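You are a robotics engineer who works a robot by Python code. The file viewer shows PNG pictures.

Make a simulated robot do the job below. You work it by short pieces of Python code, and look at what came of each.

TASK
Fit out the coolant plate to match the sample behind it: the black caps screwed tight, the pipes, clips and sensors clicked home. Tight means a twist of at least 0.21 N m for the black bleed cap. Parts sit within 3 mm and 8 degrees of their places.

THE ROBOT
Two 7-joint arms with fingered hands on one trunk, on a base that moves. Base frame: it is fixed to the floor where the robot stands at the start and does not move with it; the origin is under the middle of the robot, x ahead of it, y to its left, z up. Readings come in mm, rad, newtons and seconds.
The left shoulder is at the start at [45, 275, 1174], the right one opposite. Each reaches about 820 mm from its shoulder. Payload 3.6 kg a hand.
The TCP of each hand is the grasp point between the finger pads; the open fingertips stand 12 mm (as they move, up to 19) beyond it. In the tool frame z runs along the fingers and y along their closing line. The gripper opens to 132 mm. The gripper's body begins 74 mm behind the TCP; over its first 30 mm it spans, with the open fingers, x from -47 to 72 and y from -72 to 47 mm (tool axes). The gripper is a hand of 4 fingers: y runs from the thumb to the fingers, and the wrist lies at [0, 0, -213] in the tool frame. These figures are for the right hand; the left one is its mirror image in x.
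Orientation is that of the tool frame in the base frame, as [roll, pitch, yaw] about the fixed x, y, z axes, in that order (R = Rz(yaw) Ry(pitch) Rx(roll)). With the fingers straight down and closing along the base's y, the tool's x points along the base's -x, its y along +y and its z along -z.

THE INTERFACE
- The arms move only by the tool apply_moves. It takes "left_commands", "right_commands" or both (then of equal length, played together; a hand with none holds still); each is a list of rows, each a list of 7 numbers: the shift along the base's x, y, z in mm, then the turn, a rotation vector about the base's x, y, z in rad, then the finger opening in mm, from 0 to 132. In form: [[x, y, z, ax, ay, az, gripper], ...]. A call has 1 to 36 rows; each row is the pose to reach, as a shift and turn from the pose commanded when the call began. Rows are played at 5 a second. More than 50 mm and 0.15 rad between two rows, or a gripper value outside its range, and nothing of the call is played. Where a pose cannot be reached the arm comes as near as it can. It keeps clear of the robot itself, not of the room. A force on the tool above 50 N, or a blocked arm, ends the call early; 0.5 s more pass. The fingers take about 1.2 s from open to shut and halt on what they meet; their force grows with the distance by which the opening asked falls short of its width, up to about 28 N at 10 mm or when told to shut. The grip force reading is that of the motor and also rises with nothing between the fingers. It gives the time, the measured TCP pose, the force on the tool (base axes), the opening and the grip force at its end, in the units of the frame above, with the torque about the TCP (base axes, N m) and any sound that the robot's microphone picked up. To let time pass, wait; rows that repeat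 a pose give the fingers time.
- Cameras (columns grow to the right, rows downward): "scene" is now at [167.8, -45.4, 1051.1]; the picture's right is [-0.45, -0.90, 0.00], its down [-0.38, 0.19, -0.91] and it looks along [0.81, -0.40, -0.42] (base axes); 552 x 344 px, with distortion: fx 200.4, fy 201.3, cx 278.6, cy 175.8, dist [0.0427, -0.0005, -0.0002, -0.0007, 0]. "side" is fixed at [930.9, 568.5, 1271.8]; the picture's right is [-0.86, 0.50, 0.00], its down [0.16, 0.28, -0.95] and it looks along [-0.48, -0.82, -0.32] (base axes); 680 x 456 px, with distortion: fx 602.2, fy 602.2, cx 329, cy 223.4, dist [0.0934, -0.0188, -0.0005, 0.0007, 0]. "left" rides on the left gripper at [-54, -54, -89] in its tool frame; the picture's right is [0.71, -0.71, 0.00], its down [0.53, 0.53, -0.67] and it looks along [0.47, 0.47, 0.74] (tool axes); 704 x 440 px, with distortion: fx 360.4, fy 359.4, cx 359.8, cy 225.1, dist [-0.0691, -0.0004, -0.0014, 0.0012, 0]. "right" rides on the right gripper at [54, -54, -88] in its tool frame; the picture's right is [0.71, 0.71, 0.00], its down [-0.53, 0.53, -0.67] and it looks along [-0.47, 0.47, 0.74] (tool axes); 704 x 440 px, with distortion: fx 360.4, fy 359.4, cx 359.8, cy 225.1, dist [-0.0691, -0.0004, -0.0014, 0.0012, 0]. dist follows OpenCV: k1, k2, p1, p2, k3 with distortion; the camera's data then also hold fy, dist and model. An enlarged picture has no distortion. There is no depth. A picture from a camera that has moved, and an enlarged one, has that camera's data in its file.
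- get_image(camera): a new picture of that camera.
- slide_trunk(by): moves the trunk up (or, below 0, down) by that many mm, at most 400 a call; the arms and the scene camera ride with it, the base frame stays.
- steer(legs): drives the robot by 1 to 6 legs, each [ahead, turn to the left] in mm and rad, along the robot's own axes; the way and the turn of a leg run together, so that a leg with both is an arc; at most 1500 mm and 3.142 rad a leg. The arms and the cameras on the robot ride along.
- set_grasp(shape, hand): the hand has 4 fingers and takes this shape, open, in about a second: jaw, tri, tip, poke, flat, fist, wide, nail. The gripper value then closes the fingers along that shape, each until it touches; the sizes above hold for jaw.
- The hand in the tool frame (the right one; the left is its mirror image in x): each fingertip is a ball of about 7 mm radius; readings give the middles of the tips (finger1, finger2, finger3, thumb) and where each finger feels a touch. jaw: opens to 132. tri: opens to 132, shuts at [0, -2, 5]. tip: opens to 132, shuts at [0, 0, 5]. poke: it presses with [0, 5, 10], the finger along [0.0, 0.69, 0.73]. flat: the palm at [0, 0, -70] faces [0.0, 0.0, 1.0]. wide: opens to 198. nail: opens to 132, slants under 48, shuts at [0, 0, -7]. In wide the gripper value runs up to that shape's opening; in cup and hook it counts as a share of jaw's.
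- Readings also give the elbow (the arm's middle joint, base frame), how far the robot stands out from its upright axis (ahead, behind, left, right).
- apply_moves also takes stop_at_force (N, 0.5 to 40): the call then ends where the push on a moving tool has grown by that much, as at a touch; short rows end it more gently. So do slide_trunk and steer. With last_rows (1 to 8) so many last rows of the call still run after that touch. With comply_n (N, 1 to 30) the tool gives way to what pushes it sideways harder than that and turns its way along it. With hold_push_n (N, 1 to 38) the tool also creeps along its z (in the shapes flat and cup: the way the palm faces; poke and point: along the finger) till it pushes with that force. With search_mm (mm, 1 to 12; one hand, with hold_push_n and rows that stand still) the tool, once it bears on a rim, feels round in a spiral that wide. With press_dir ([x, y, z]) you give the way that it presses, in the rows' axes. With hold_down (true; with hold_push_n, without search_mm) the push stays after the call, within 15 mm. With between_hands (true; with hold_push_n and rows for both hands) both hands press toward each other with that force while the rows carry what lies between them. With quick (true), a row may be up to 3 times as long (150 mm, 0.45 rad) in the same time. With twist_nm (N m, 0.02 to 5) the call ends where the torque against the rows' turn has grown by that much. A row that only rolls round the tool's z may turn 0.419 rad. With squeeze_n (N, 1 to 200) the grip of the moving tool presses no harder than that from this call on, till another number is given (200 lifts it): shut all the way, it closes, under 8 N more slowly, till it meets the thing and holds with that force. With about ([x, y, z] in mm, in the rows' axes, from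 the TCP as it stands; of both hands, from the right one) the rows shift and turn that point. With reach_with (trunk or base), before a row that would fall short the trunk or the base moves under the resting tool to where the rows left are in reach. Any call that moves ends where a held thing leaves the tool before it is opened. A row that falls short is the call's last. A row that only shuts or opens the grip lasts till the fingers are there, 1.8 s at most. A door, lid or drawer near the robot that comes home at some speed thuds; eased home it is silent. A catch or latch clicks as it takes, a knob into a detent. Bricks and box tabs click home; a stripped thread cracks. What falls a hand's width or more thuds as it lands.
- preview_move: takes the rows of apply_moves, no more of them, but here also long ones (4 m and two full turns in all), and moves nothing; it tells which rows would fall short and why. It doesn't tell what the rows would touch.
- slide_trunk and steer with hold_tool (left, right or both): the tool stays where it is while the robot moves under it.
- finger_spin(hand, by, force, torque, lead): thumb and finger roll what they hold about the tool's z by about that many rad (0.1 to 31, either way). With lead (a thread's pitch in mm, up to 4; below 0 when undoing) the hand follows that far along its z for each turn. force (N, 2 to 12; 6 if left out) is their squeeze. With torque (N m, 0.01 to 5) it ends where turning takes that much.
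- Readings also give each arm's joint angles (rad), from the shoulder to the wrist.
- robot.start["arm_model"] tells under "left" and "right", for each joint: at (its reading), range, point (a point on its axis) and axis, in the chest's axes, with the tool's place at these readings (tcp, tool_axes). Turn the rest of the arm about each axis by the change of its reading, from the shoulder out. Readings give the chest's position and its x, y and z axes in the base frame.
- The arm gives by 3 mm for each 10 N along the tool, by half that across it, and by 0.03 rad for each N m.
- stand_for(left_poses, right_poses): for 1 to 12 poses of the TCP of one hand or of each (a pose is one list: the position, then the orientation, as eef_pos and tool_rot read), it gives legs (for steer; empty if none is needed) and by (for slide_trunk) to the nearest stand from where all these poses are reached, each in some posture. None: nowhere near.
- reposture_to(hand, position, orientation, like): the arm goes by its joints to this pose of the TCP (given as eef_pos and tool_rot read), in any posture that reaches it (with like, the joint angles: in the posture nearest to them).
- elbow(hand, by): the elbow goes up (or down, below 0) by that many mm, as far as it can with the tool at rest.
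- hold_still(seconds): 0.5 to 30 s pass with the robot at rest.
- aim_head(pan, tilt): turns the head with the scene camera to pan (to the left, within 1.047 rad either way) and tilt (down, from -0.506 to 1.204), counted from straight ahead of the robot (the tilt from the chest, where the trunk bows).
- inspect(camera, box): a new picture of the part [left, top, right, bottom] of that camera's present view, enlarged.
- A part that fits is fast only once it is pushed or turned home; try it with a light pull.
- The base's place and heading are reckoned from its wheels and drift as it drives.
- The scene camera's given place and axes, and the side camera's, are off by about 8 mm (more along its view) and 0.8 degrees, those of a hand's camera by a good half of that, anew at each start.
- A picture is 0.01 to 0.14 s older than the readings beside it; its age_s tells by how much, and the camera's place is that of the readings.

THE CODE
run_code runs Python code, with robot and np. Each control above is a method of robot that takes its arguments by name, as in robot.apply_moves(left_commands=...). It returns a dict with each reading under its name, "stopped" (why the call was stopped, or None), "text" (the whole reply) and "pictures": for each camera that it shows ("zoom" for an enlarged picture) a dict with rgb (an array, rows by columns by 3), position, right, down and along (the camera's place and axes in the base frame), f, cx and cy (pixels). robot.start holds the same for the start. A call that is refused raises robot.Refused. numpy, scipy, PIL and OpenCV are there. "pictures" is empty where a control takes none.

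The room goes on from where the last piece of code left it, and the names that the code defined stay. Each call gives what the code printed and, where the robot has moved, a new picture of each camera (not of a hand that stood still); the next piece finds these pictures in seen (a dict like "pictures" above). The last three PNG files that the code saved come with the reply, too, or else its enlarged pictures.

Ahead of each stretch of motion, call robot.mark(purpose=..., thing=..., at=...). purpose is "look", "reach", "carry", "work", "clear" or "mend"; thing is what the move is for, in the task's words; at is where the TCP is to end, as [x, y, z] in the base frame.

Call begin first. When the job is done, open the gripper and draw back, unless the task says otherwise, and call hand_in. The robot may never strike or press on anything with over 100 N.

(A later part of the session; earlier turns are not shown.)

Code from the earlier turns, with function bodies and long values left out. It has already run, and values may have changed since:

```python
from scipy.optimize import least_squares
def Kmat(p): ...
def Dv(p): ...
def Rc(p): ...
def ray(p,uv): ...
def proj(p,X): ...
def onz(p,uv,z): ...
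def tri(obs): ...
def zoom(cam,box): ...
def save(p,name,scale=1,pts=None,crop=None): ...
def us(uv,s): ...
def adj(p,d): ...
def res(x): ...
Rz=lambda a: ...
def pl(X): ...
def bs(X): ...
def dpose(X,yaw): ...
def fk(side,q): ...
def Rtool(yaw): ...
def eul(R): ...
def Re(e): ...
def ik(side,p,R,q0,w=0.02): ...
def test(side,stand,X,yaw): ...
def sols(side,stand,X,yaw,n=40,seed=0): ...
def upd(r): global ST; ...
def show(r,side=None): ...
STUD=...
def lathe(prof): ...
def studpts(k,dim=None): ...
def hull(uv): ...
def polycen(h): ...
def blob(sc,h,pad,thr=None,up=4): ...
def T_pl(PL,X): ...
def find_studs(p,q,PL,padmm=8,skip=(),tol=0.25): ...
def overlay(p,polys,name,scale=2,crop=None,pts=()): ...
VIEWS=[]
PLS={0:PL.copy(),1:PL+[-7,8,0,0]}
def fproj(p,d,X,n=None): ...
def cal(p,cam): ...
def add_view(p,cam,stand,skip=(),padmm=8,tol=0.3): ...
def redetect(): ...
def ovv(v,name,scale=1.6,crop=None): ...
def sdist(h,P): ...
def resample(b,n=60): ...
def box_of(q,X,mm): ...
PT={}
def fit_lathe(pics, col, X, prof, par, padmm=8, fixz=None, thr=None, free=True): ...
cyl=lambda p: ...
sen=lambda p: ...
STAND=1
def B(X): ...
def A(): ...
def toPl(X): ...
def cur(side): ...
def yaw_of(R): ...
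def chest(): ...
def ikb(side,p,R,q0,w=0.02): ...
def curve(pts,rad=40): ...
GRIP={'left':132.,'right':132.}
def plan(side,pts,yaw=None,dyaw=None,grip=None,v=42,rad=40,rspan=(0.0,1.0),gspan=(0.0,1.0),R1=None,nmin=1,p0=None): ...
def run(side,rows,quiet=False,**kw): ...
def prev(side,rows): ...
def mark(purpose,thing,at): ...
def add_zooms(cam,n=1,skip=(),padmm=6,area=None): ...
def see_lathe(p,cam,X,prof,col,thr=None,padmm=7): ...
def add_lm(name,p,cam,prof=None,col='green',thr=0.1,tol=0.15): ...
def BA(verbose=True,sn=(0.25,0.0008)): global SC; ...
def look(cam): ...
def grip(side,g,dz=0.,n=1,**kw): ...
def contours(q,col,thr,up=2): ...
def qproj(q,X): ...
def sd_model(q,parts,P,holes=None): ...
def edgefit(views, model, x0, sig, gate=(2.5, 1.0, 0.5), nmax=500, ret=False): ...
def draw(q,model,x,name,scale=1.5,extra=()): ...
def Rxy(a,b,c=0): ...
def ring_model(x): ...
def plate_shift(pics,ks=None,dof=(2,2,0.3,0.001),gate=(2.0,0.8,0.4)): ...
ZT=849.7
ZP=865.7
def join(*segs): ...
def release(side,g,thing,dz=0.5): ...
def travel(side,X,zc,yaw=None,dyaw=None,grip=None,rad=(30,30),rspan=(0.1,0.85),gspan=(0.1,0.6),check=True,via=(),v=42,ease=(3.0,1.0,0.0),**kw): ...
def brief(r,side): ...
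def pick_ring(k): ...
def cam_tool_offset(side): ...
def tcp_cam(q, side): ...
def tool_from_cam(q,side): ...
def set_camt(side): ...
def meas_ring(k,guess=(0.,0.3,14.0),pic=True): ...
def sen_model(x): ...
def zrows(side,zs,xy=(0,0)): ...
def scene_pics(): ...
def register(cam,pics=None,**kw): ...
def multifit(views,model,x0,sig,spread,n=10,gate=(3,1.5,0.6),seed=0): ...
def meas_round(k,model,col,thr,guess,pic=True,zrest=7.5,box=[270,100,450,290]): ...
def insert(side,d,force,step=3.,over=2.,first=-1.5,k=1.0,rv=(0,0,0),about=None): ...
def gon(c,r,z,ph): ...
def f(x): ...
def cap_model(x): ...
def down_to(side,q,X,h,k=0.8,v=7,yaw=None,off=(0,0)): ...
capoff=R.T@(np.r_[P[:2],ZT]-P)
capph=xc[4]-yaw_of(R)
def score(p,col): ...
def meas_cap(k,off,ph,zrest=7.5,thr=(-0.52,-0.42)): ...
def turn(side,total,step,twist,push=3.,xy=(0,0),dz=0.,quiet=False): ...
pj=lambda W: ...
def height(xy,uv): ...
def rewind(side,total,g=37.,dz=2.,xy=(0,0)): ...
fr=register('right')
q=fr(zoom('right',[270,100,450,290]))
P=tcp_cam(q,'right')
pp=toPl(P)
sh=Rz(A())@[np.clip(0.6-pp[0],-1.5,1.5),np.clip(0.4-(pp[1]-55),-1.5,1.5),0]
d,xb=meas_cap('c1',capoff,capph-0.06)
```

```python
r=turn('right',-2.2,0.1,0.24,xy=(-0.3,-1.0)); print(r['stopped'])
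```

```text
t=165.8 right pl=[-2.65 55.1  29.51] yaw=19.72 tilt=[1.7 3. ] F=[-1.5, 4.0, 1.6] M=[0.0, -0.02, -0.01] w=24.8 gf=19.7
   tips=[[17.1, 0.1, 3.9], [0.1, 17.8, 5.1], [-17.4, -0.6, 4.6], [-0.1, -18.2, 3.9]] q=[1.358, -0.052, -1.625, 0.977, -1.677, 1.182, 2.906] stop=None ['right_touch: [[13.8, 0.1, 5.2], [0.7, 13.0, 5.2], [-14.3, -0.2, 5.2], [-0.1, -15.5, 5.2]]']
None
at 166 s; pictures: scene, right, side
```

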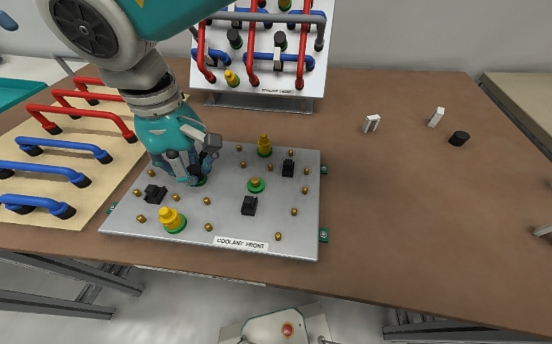

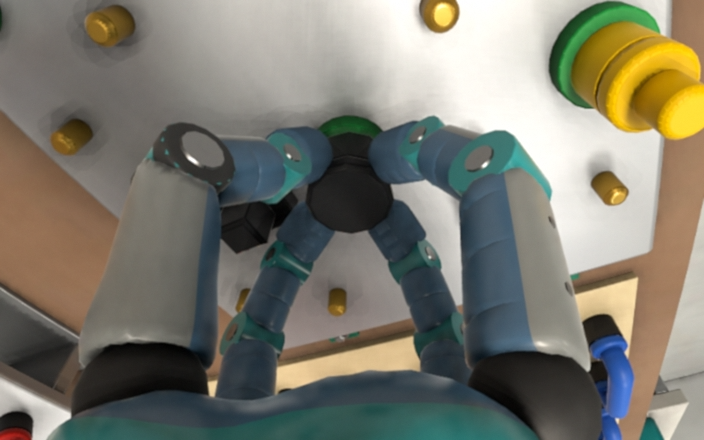

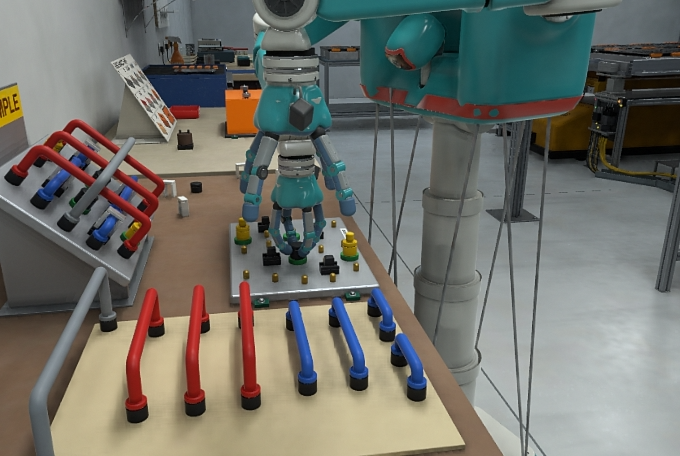

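```python
d,xb=meas_cap('c1',capoff+[0,0,-1.2],capph-0.15)
r=rewind('right',3.75,dz=3,xy=(-0.3,1.0))
fr=register('right'); q=fr(zoom('right',[270,100,450,290])); P=tcp_cam(q,'right'); pp=toPl(P); print(pp)
draw(q,cap_model,np.r_[B([0,55,7.5]),0,0,xb[5]],'c.png')
```

```text
reg right [-1.38 -1.33 -0.99] [ 1.4 -0.6  0.5] inl 449 / 636 studs 7
reg scene [-0.47  0.1  -0.3 ] [-0.1 -0.1 -0.4] inl 1434 / 2033 studs 17
by tool [ 0.07 56.34  7.65] part [ 0.25 55.66  8.23] tilt [-0.02 -0.  ] tool [-0.01 -0.78 23.03] [500, 383] 0.184 d [-0.47 -0.52 -0.73]
t=169.4 right pl=[-0.58 54.18 30.41] yaw=-125.47 tilt=[-1.4  5. ] F=[0.7, 0.0, 0.3] M=[0.01, 0.0, 0.02] w=37.5 gf=0.0
   tips=[[25.0, 0.3, 5.7], [0.1, 26.3, 5.8], [-24.8, 0.0, 4.8], [-0.1, -25.0, 4.9]] q=[1.396, -0.058, -1.686, 0.974, -1.602, 1.143, -0.843] stop=None []
reg right [-0.55  1.71 -0.43] [ 0.8  0.1 -0.3] inl 299 / 548 studs 7
[-0.43 53.64 31.23]
at 169 s; pictures: scene, right, side, a.png, b.png, c.png
```

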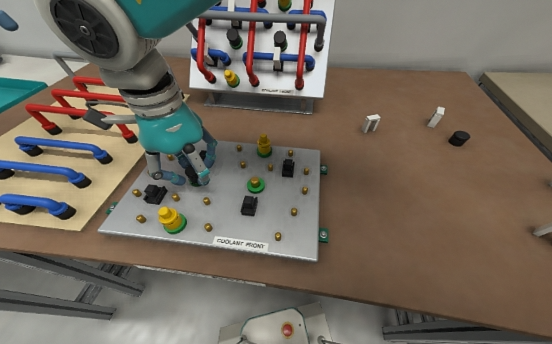

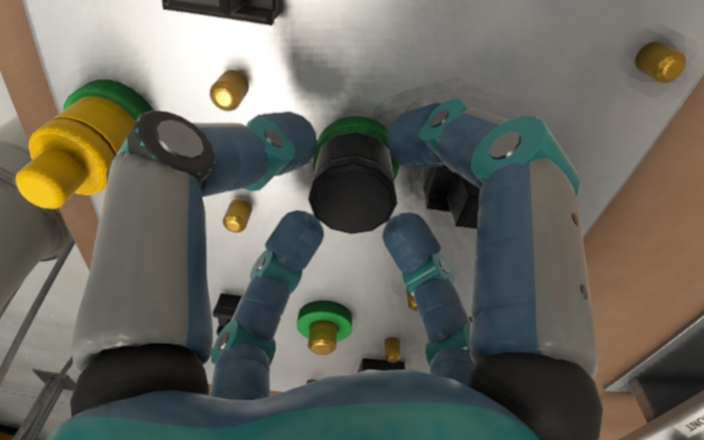

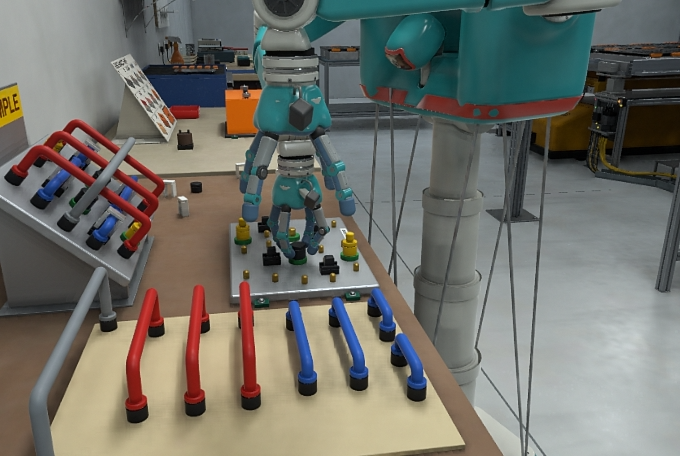

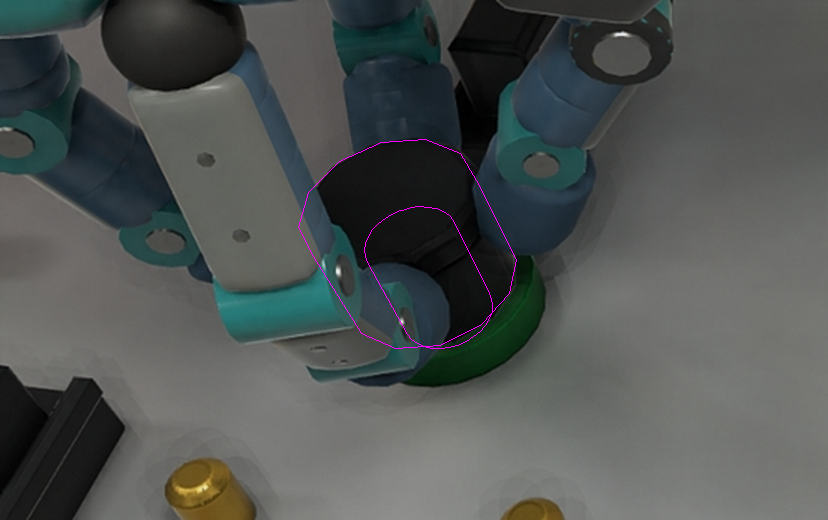

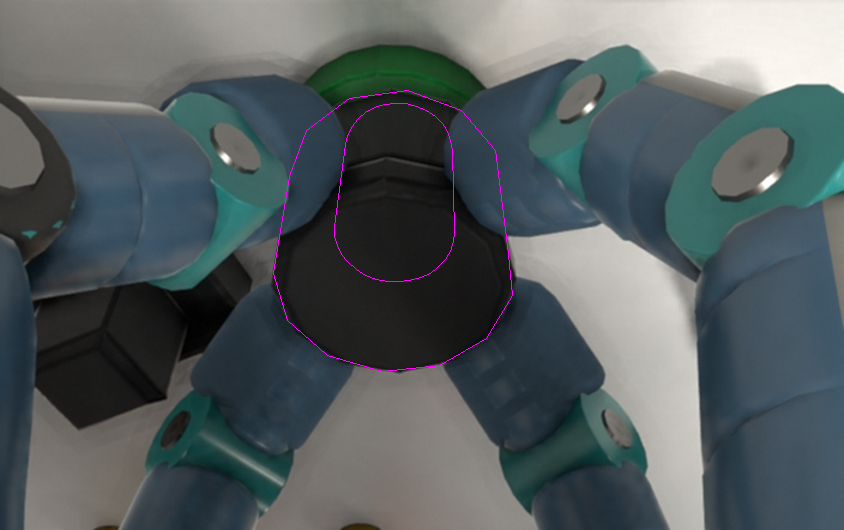

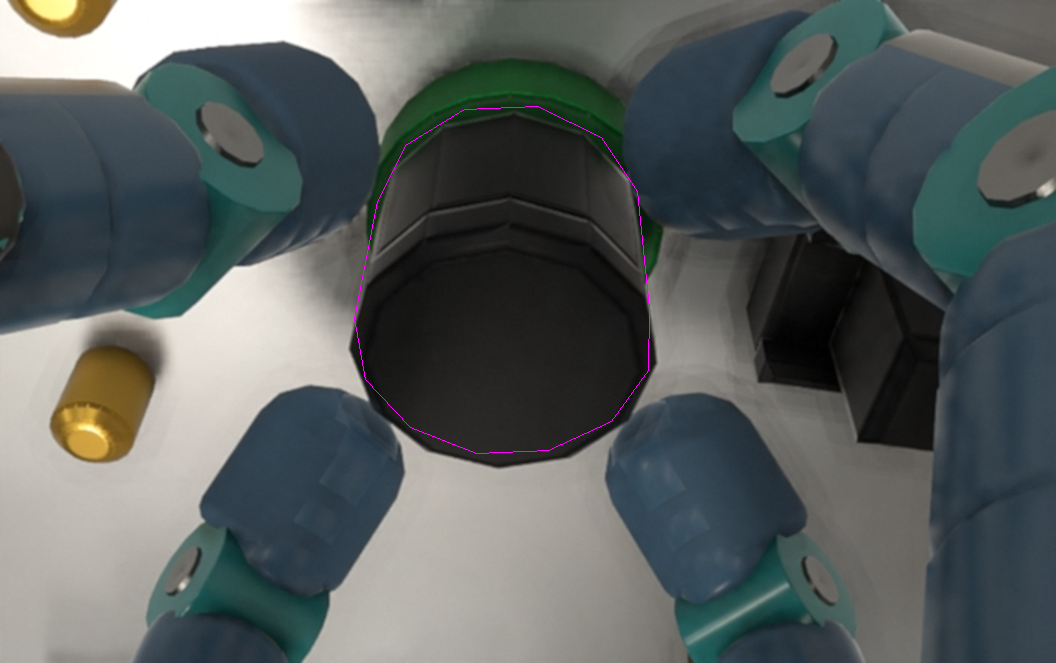

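```python
sh=Rz(A())@[0.2,0.4,0]
r=run('right',[[float(sh[0]),float(sh[1]),1.3,0,0,0,0.]]*3,squeeze_n=20)
r=turn('right',-3.6,0.1,0.24); print(r['stopped'])
```

```text
t=170.5 right pl=[ 0.04 53.67 30.61] yaw=-125.64 tilt=[1.1 6.7] F=[-0.8, -0.1, -0.7] M=[0.03, 0.01, -0.01] w=24.1 gf=13.9
   tips=[[17.6, 0.0, 5.6], [0.4, 17.8, 5.3], [-18.1, 0.2, 5.7], [0.5, -17.8, 5.0]] q=[1.396, -0.056, -1.684, 0.972, -1.6, 1.145, -0.843] stop=None ['right_mean force: [-0.58, 0.11, 0.73]', 'right_touch: [[14.2, 0.5, 5.2], [0.5, 13.4, 5.0], [-14.0, 0.3, 5.7], [-0.5, -14.2, 5.5]]']
t=175.9 right pl=[-0.13 54.68 29.01] yaw=102.75 tilt=[ 0.5 -3.7] F=[0.5, -1.1, 2.8] M=[-0.01, -0.01, 0.16] w=25.3 gf=20.1
   tips=[[18.1, 0.0, 4.7], [0.4, 17.8, 5.3], [-17.5, 0.3, 4.6], [0.6, -16.4, 4.6]] q=[1.382, -0.056, -1.669, 0.976, -1.635, 1.152, 1.461] stop=stopped in row 24 (right hand): the torque grew by the amount asked; the commanded pose is now the measured on ['right_touch: [[13.5, 0.3, 4.5], [-0.6, 14.2, 4.4], [-13.5, -0.8, 4.7], [0.8, -13.5, 4.2]]']
stopped in row 24 (right hand): the torque grew by the amount asked; the commanded pose is now the measured one
at 176 s; pictures: scene, right, side
```

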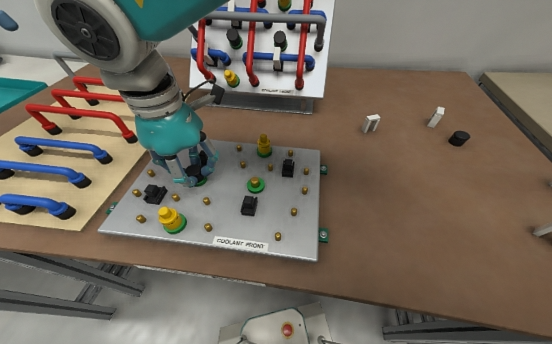

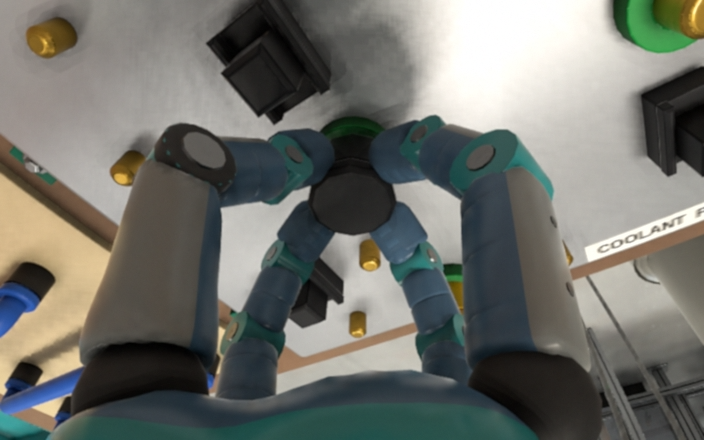

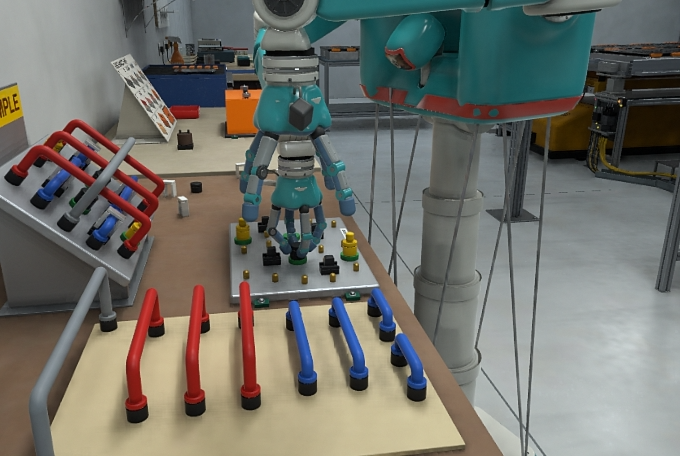

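```python
r=run('right',[[0,0,0,0,0,-a,0.] for a in (0.015,0.03,0.04,0.04,0.04)],twist_nm=0.2); print(r['stopped'])
```

```text
t=177.4 right pl=[-0.15 54.46 29.01] yaw=100.98 tilt=[ 1.7 -1.9] F=[1.6, 1.2, 2.3] M=[0.02, 0.03, 0.28] w=25.3 gf=19.9
   tips=[[17.1, 0.4, 3.7], [0.4, 17.8, 5.3], [-18.1, 0.4, 5.1], [0.6, -16.4, 4.6]] q=[1.381, -0.052, -1.669, 0.981, -1.635, 1.15, 1.496] stop=None ['right_mean force: [1.53, 0.18, 2.94]', 'right_touch: [[14.2, 0.2, 4.3], [0.0, 14.8, 5.1], [-13.7, 0.7, 5.5], [0.1, -13.1, 3.8]]']
None
at 177 s; pictures: scene, side
```

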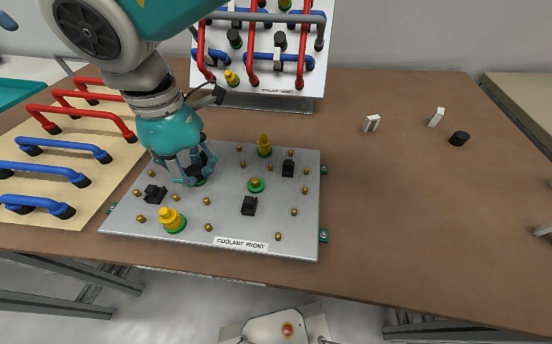

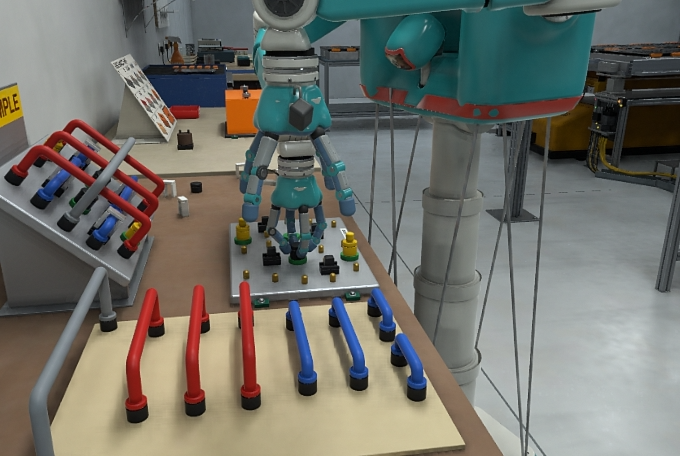

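```python
release('right',38,'black cap',dz=0.8)
X=PT['cap_a']; mark('reach','black cap',X+[0,0,24.3])
r=travel('right',np.r_[X[:2],ZT+44],ZP+72,dyaw=np.radians(253-101),grip=42,rad=(15,20),rspan=(0.1,0.8),ease=(2.0,0.0))
z=zoom('right',[270,70,450,260]); q=cal(z,'right'); save(z,'a.png',1.5)
```

```text
t=185.5 right pl=[ 194.42 -470.49   28.41] yaw=-107.70 tilt=[7.2 2.6] F=[-0.1, -0.7, -0.6] M=[-0.01, 0.02, 0.02] w=39.5 gf=0.0
   tips=[[26.5, -0.3, 6.0], [-0.6, 26.9, 4.6], [-26.5, -0.6, 4.7], [0.2, -27.1, 5.5]] q=[1.23, 1.292, -1.955, 1.552, -1.433, 0.745, -2.051] stop=None []
at 185 s; pictures: scene, right, side, a.png
```

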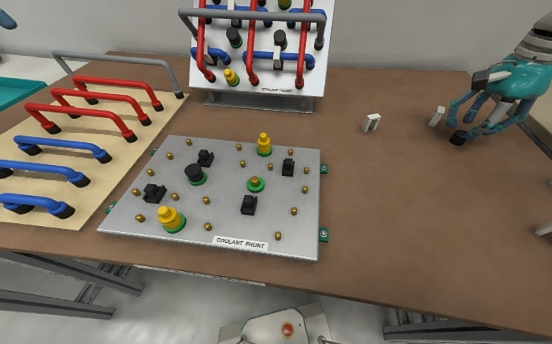

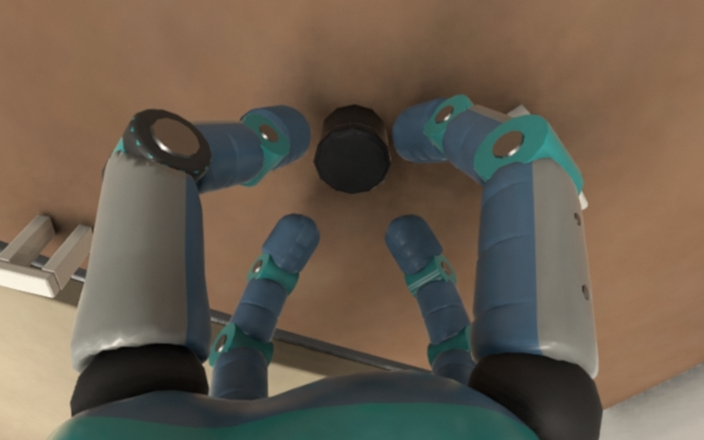

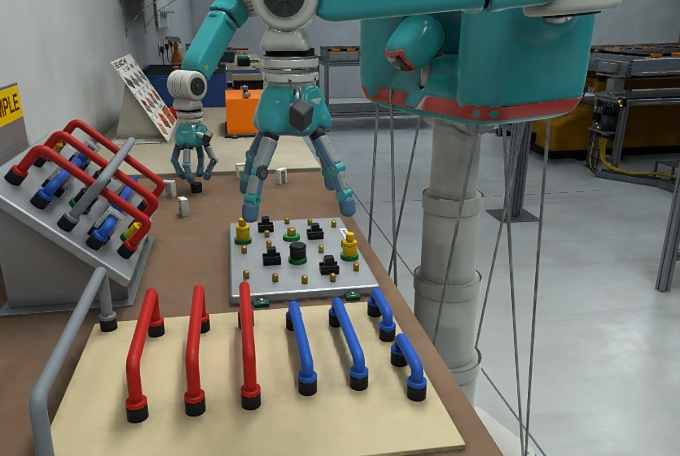

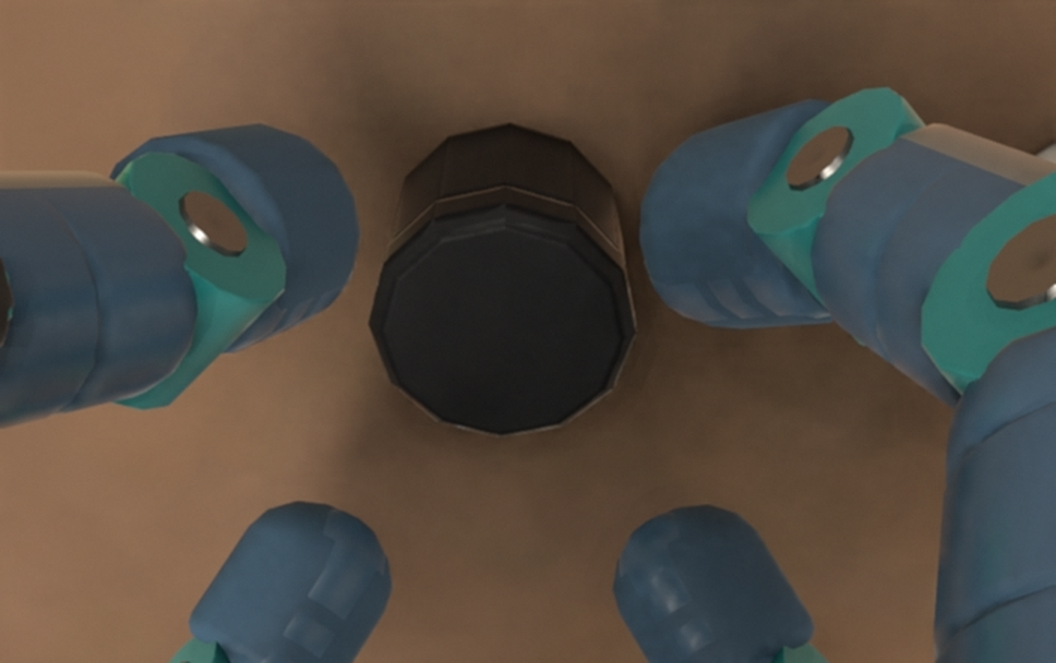

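```python
bot=np.array([us(u,1.5) for u in [(405,180),(448,139),(510,123),(571,141),(612,185)]])
top=np.array([us(u,1.5) for u in [(369,323),(387,380),(437,421),(500,436),(562,425),(614,388),(636,330)]])
def f(x):
    r=[]
    for pts,rr,zz_ in ((bot,x[2],ZT),(top,x[2],ZT+x[3]-1)):
        uv=qproj(q,gon(x[:2],rr,zz_,x[4])); D=pts[:,None]-uv[None]; i=np.linalg.norm(D,axis=2).argmin(1); r+=list(D[np.arange(len(pts)),i].ravel())
    return r
s=min((least_squares(f,[X[0],X[1],14,21,ph]) for ph in np.arange(0,0.52,0.1)),key=lambda s:s.cost); xc=s.x; print(xc,np.degrees(xc[4]-A())%30,np.sqrt(np.mean(s.fun**2)))
down_to('right',q,np.r_[xc[:2],ZT],24.3,yaw=A()+np.radians(253))
r=grip('right',0,n=3,squeeze_n=20)
q=cal(zoom('right',[270,100,450,290]),'right'); P=tcp_cam(q,'right'); R=tool_from_cam(q,'right')
capoff=R.T@(np.r_[P[:2],ZT]-P); capph=xc[4]-yaw_of(R); print(capoff)
draw(q,cap_model,np.r_[P[:2],ZT,0,0,xc[4]],'a.png')
```

```text
[ 471.51 -838.69   14.36   21.46    0.08] 25.557744126323165 1.0219650619582217
corr [ -0.17   1.17 -20.61]
t=188.4 right pl=[ 194.23 -470.56    7.11] yaw=-106.67 tilt=[-0.4  1.1] F=[-0.8, 0.6, -0.9] M=[-0.01, -0.02, 0.02] w=22.4 gf=20.3
   tips=[[16.5, -0.2, 5.6], [0.1, 18.6, 5.7], [-18.7, -0.2, 4.1], [0.6, -15.7, 5.8]] q=[1.194, 1.25, -1.957, 1.515, -1.457, 0.712, -2.047] stop=None ['right_mean force: [-0.14, 0.08, 0.07]', 'right_touch: [[12.9, 0.5, 5.0], [0.8, 14.6, 5.3], [-15.4, 0.1, 4.1], [-0.2, -12.7, 4.7]]']
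[ 0.04 -0.09 25.68]
at 188 s; pictures: scene, right, side, a.png
```

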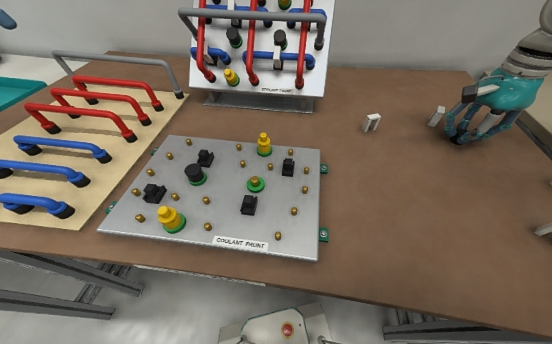

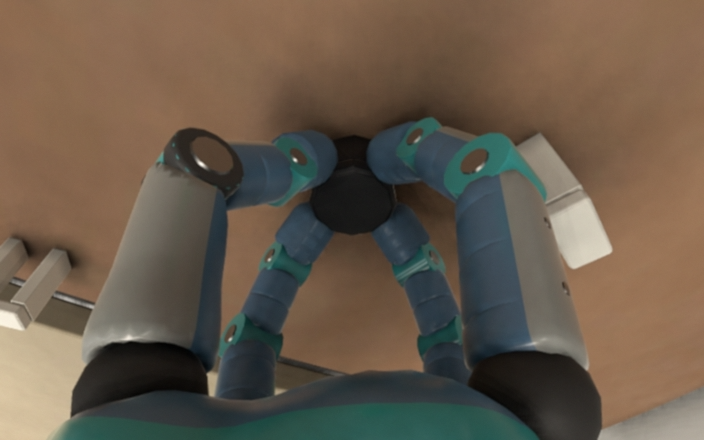

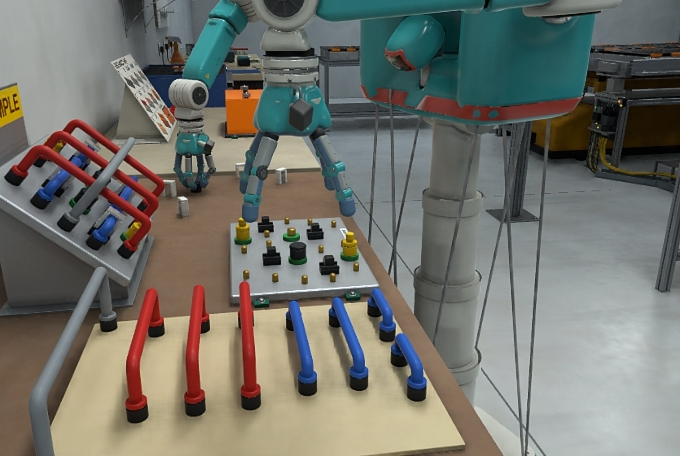

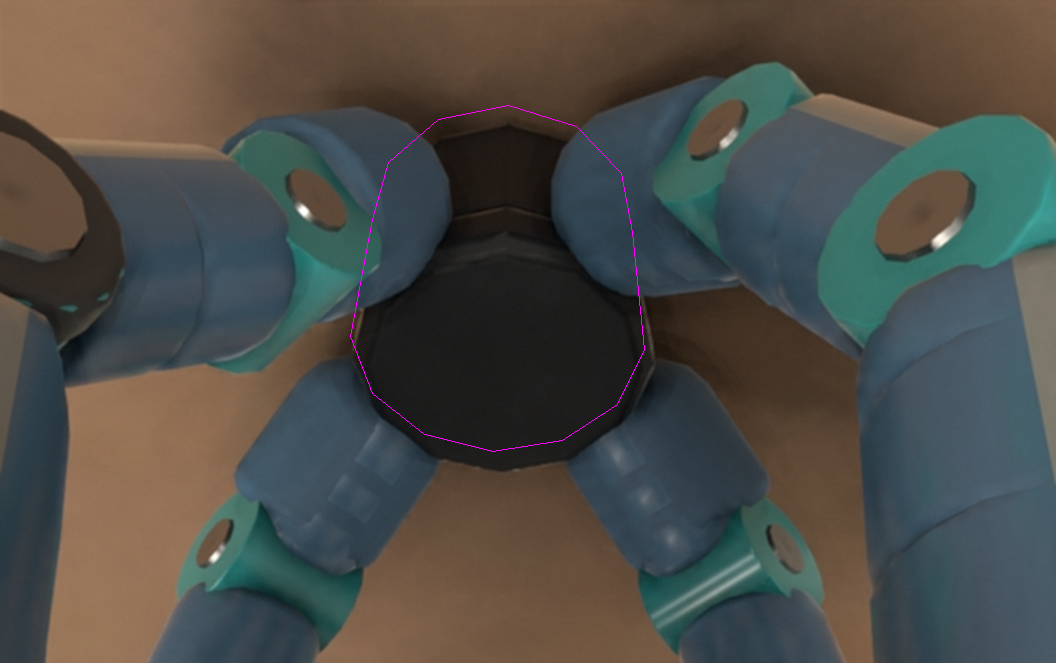

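```python
def meas_cap(k,off,ph,zrest=7.5,thr=(-0.52,-0.42),wide=False):
    zz=zoom('right',[270,100,450,290])
    fr=register('right',pics=[look('right'),zz],sig=(2,2,1,0.002,0.002,0.002),gate=(3.5,2,1.0,0.5)); fh=register('scene')
    qz=fr(zz); P=tcp_cam(qz,'right'); R=tool_from_cam(qz,'right'); X=P+R@off
    zh=fh(zoom('scene',box_of(cal(look('scene'),'scene'),X+[0,0,5],45)))
    x0=np.r_[X,0,0,ph+yaw_of(R)]; vs=[(qz,contours(qz,'cap',thr[0])),(zh,contours(zh,'cap',thr[1]))]
    if wide: xb,i4=multifit(vs,cap_model,x0,[1.5,1.5,1.5,0.025,0.025,0.08],np.array([1,1,1.2,0,0,0.06]),n=8,gate=(2,1.2,0.6))
    else: xb,i4=edgefit(vs,cap_model,x0,[0.6,0.6,0.6,0.015,0.015,0.03],gate=(1.5,0.7))
    d=B([*STUD[k],zrest])-xb[:3]
    print('by tool',toPl(X),'part',toPl(xb[:3]),'tilt',np.round(xb[3:5],3),'tool',R.T@(xb[:3]-P),i4['n'],i4['mad'],'d',d)
    ex=[T_pl(PLS[STAND],studpts(k)+[*STUD[k],0])]; draw(zh,cap_model,xb,'a.png',1.5,extra=ex); draw(qz,cap_model,xb,'b.png',1.2,extra=ex)
    return d,xb
capoff=np.array([-0.3,0.8,24.2]); capph-=0.03
mark('carry','black cap',B([0,-55,32]))
r=travel('right',B([-1.5,-55,50]),ZP+72,dyaw=np.radians(358-253.3),rad=(22,16),rspan=(0.12,0.8))
d,xb=meas_cap('c2',capoff,capph,wide=True)
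```

```text
t=193.9 right pl=[ -2.62 -53.99  51.41] yaw=-2.22 tilt=[9.  1.6] F=[0.7, 0.3, -0.4] M=[-0.03, 0.01, 0.0] w=22.3 gf=19.9
   tips=[[16.5, -0.2, 5.6], [0.1, 18.6, 5.7], [-17.5, 0.0, 4.2], [0.6, -15.7, 5.8]] q=[1.484, 0.311, -1.826, 1.597, -1.684, 1.011, -2.705] stop=None ['right_touch: [[13.4, 0.1, 5.2], [-0.1, 15.7, 5.2], [-14.7, 0.0, 5.0], [-0.2, -12.7, 4.1]]']
reg right [-1.83 -0.17 -1.25] [-0.8 -2.3  2. ] inl 583 / 1240 studs 12
reg scene [-0.35 -0.17 -0.19] [-0.2 -0.3  1.1] inl 1125 / 1789 studs 15
by tool [ -1.03 -51.51  27.71] part [ -0.61 -51.45  27.52] tilt [ 0.02 -0.02] tool [-0.72  0.87 24.39] [500, 269] 0.137 d [ -0.7   -3.53 -20.02]
at 194 s; pictures: scene, right, side, a.png, b.png
```

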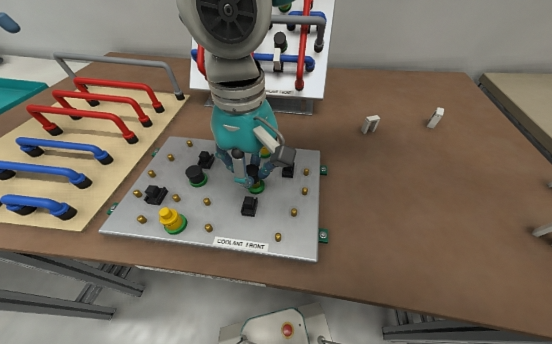

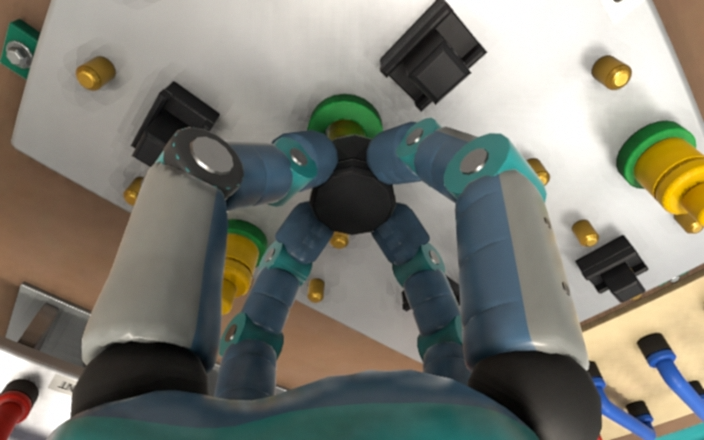

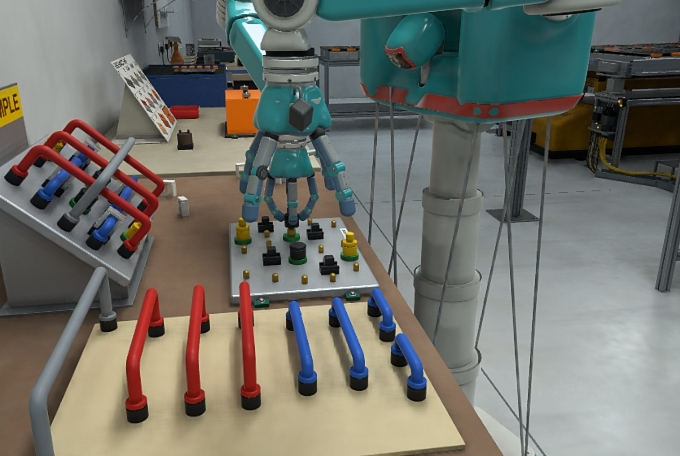

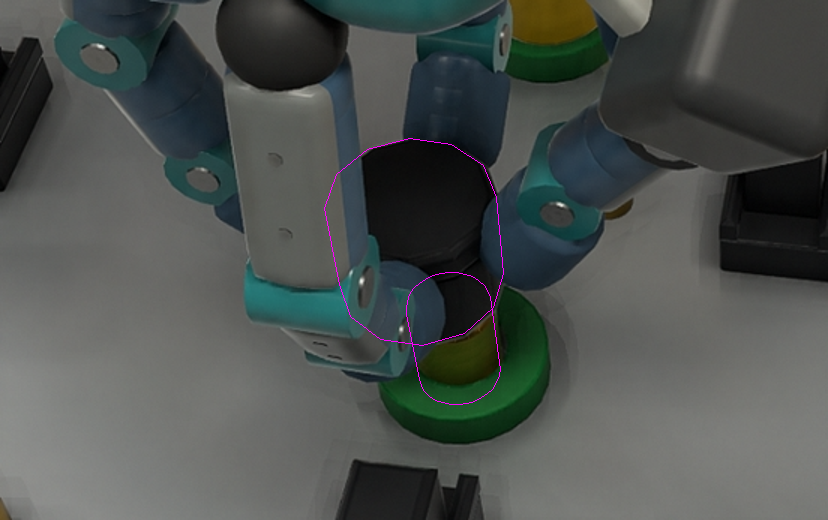

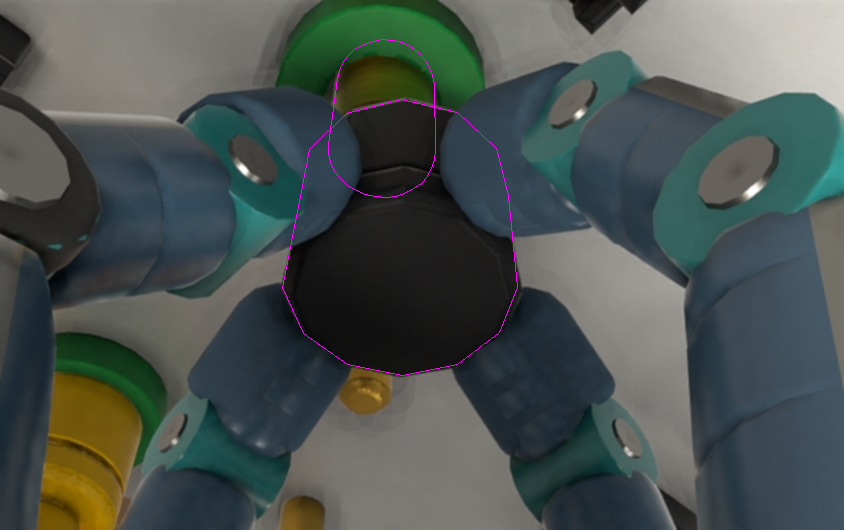

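```python
capoff=np.array([-0.7,0.9,24.4])
add_view(seen['right'],'right',1,skip=('c1','c2','sB','sF'),padmm=6,tol=0.15); print(list(VIEWS[-1]['obs']))
dd=d+[0.4,0.2,5.5]
r=insert('right',dd,5,step=2.5,over=1.5,rv=[-0.01,0.002,0],about=[0,0,-24.])
d,xb=meas_cap('c2',capoff,capph)
```

```text
['r2b', 'r2f', 'bBRr', 'bFLr']
t=196.2 right pl=[ -1.85 -56.26  36.11] yaw=-2.11 tilt=[-9.7 -3.4] F=[-0.1, -0.4, 2.6] M=[0.02, 0.01, 0.02] w=22.4 gf=19.8
   tips=[[16.5, -0.2, 5.6], [0.1, 18.6, 5.7], [-17.5, 0.0, 4.2], [0.6, -15.7, 5.8]] q=[1.463, 0.291, -1.845, 1.569, -1.703, 1.005, -2.704] stop=stopped in row 8 (right hand): the force on the tool changed by as much as was asked; the commanded pose now l ['right_touch: [[12.4, -0.7, 5.3], [0.2, 14.8, 4.9], [-15.4, -0.5, 5.7], [0.0, -13.3, 5.7]]']
reg right [-1.62  1.33 -0.57] [-0.3 -0.4 -0.2] inl 634 / 1155 studs 13
reg scene [ 0.09 -0.23 -0.14] [0.6 1.5 0.3] inl 1090 / 1634 studs 15
by tool [  0.5  -54.93  13.48] part [  0.5  -54.92  14.08] tilt [-0.01 -0.  ] tool [-0.7   0.91 23.81] [500, 420] 0.206 d [-0.5   0.1  -6.58]
at 196 s; pictures: scene, right, side, a.png, b.png
```

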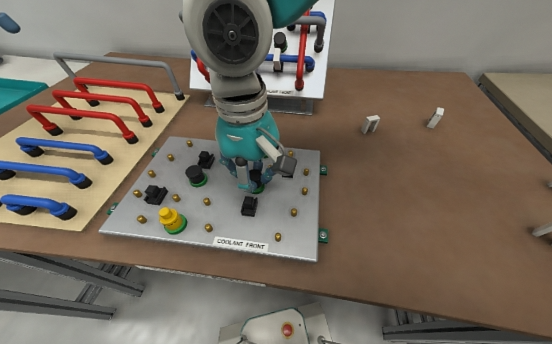

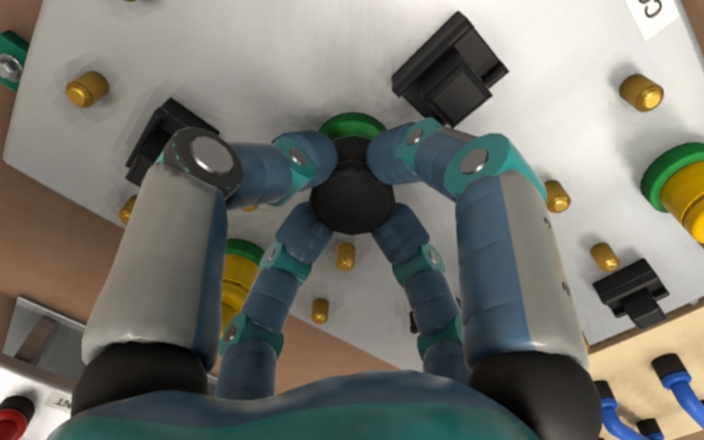

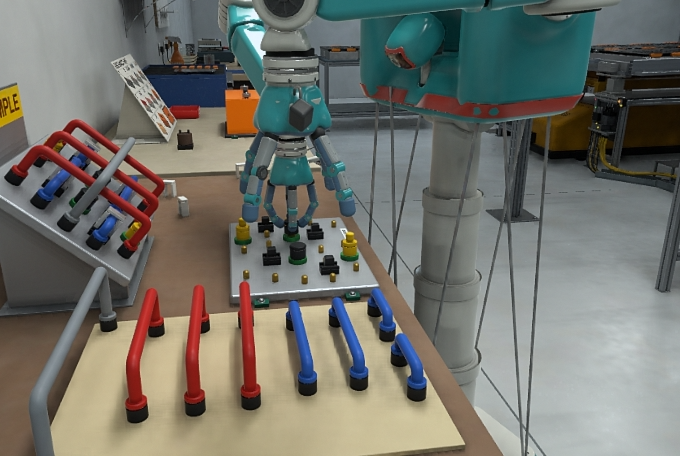

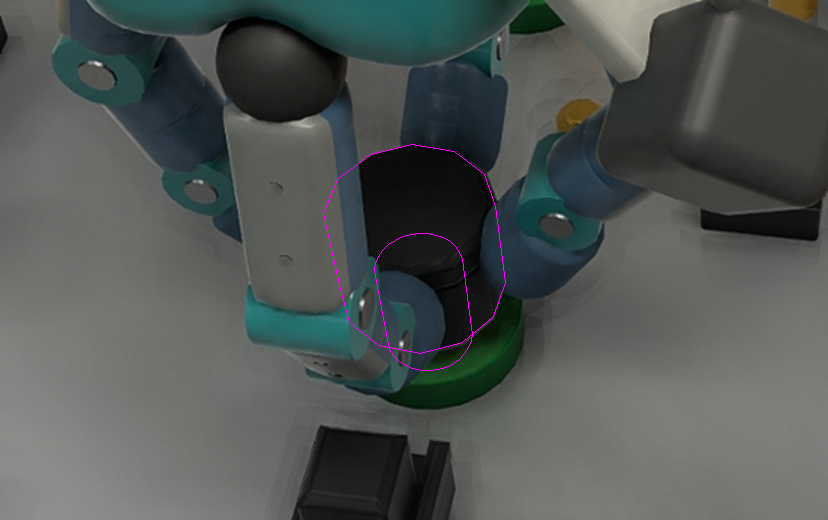

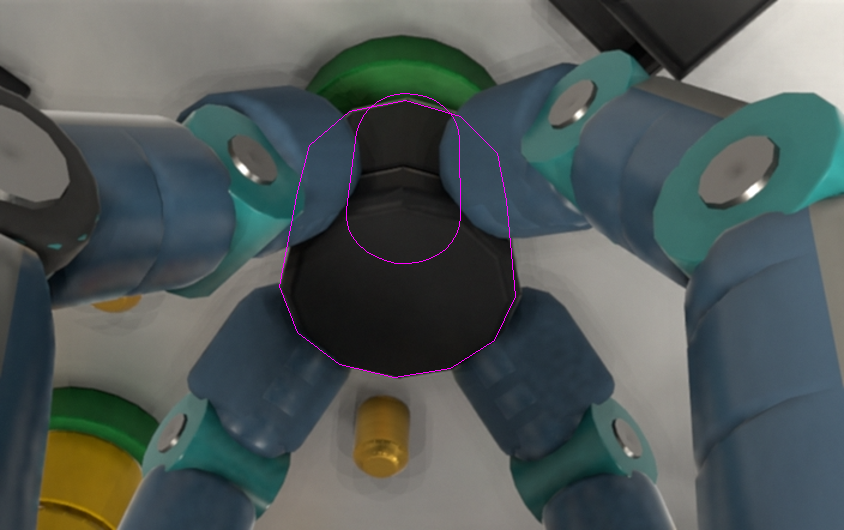

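```python
def turn(side,total,step,twist,push=3.,xy=(0,0),about=None,quiet=False):
    n=int(np.ceil(abs(total)/step)); rows=[[float(xy[0]*min(1,i/2)),float(xy[1]*min(1,i/2)),0.,0,0,float(total*i/n),GRIP[side]] for i in range(1,n+1)]
    kw=dict(hold_push_n=push) if push else {}
    if about is not None: kw['about']=[float(v) for v in about]
    return run(side,rows,twist_nm=twist,quiet=quiet,**kw)
mark('work','black cap',B([0,-55,32]))
P,R=cur('right')
r=turn('right',-5.6,0.28,0.14,about=R@[-0.6,0.9,0])
d,xb=meas_cap('c2',capoff,capph)
```

```text
t=200.7 right pl=[ -1.27 -57.22  35.01] yaw=36.86 tilt=[-7.6 -1.1] F=[0.7, -1.0, 2.8] M=[0.01, 0.0, 0.04] w=22.4 gf=20.2
   tips=[[16.5, -0.2, 5.6], [0.3, 18.4, 4.2], [-18.6, 0.2, 3.8], [0.6, -15.7, 5.8]] q=[1.026, 0.3, -1.339, 1.562, -2.096, 1.475, 2.724] stop=None ['right_touch: [[12.9, -0.6, 5.2], [0.0, 14.8, 4.8], [-14.8, 0.1, 4.8], [0.6, -12.8, 4.5]]']
reg right [-1.87 -0.31  0.05] [ 1.1  0.7 -0.6] inl 395 / 746 studs 7
reg scene [-0.73 -0.31 -0.42] [ 0.5 -1.2  0.3] inl 1222 / 1738 studs 16
by tool [  0.47 -54.57  11.33] part [  0.08 -55.09  12.62] tilt [-0.01 -0.02] tool [-0.07  0.7  23.11] [500, 332] 0.107 d [-0.04  0.12 -5.12]
at 201 s; pictures: scene, right, side, a.png, b.png
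```

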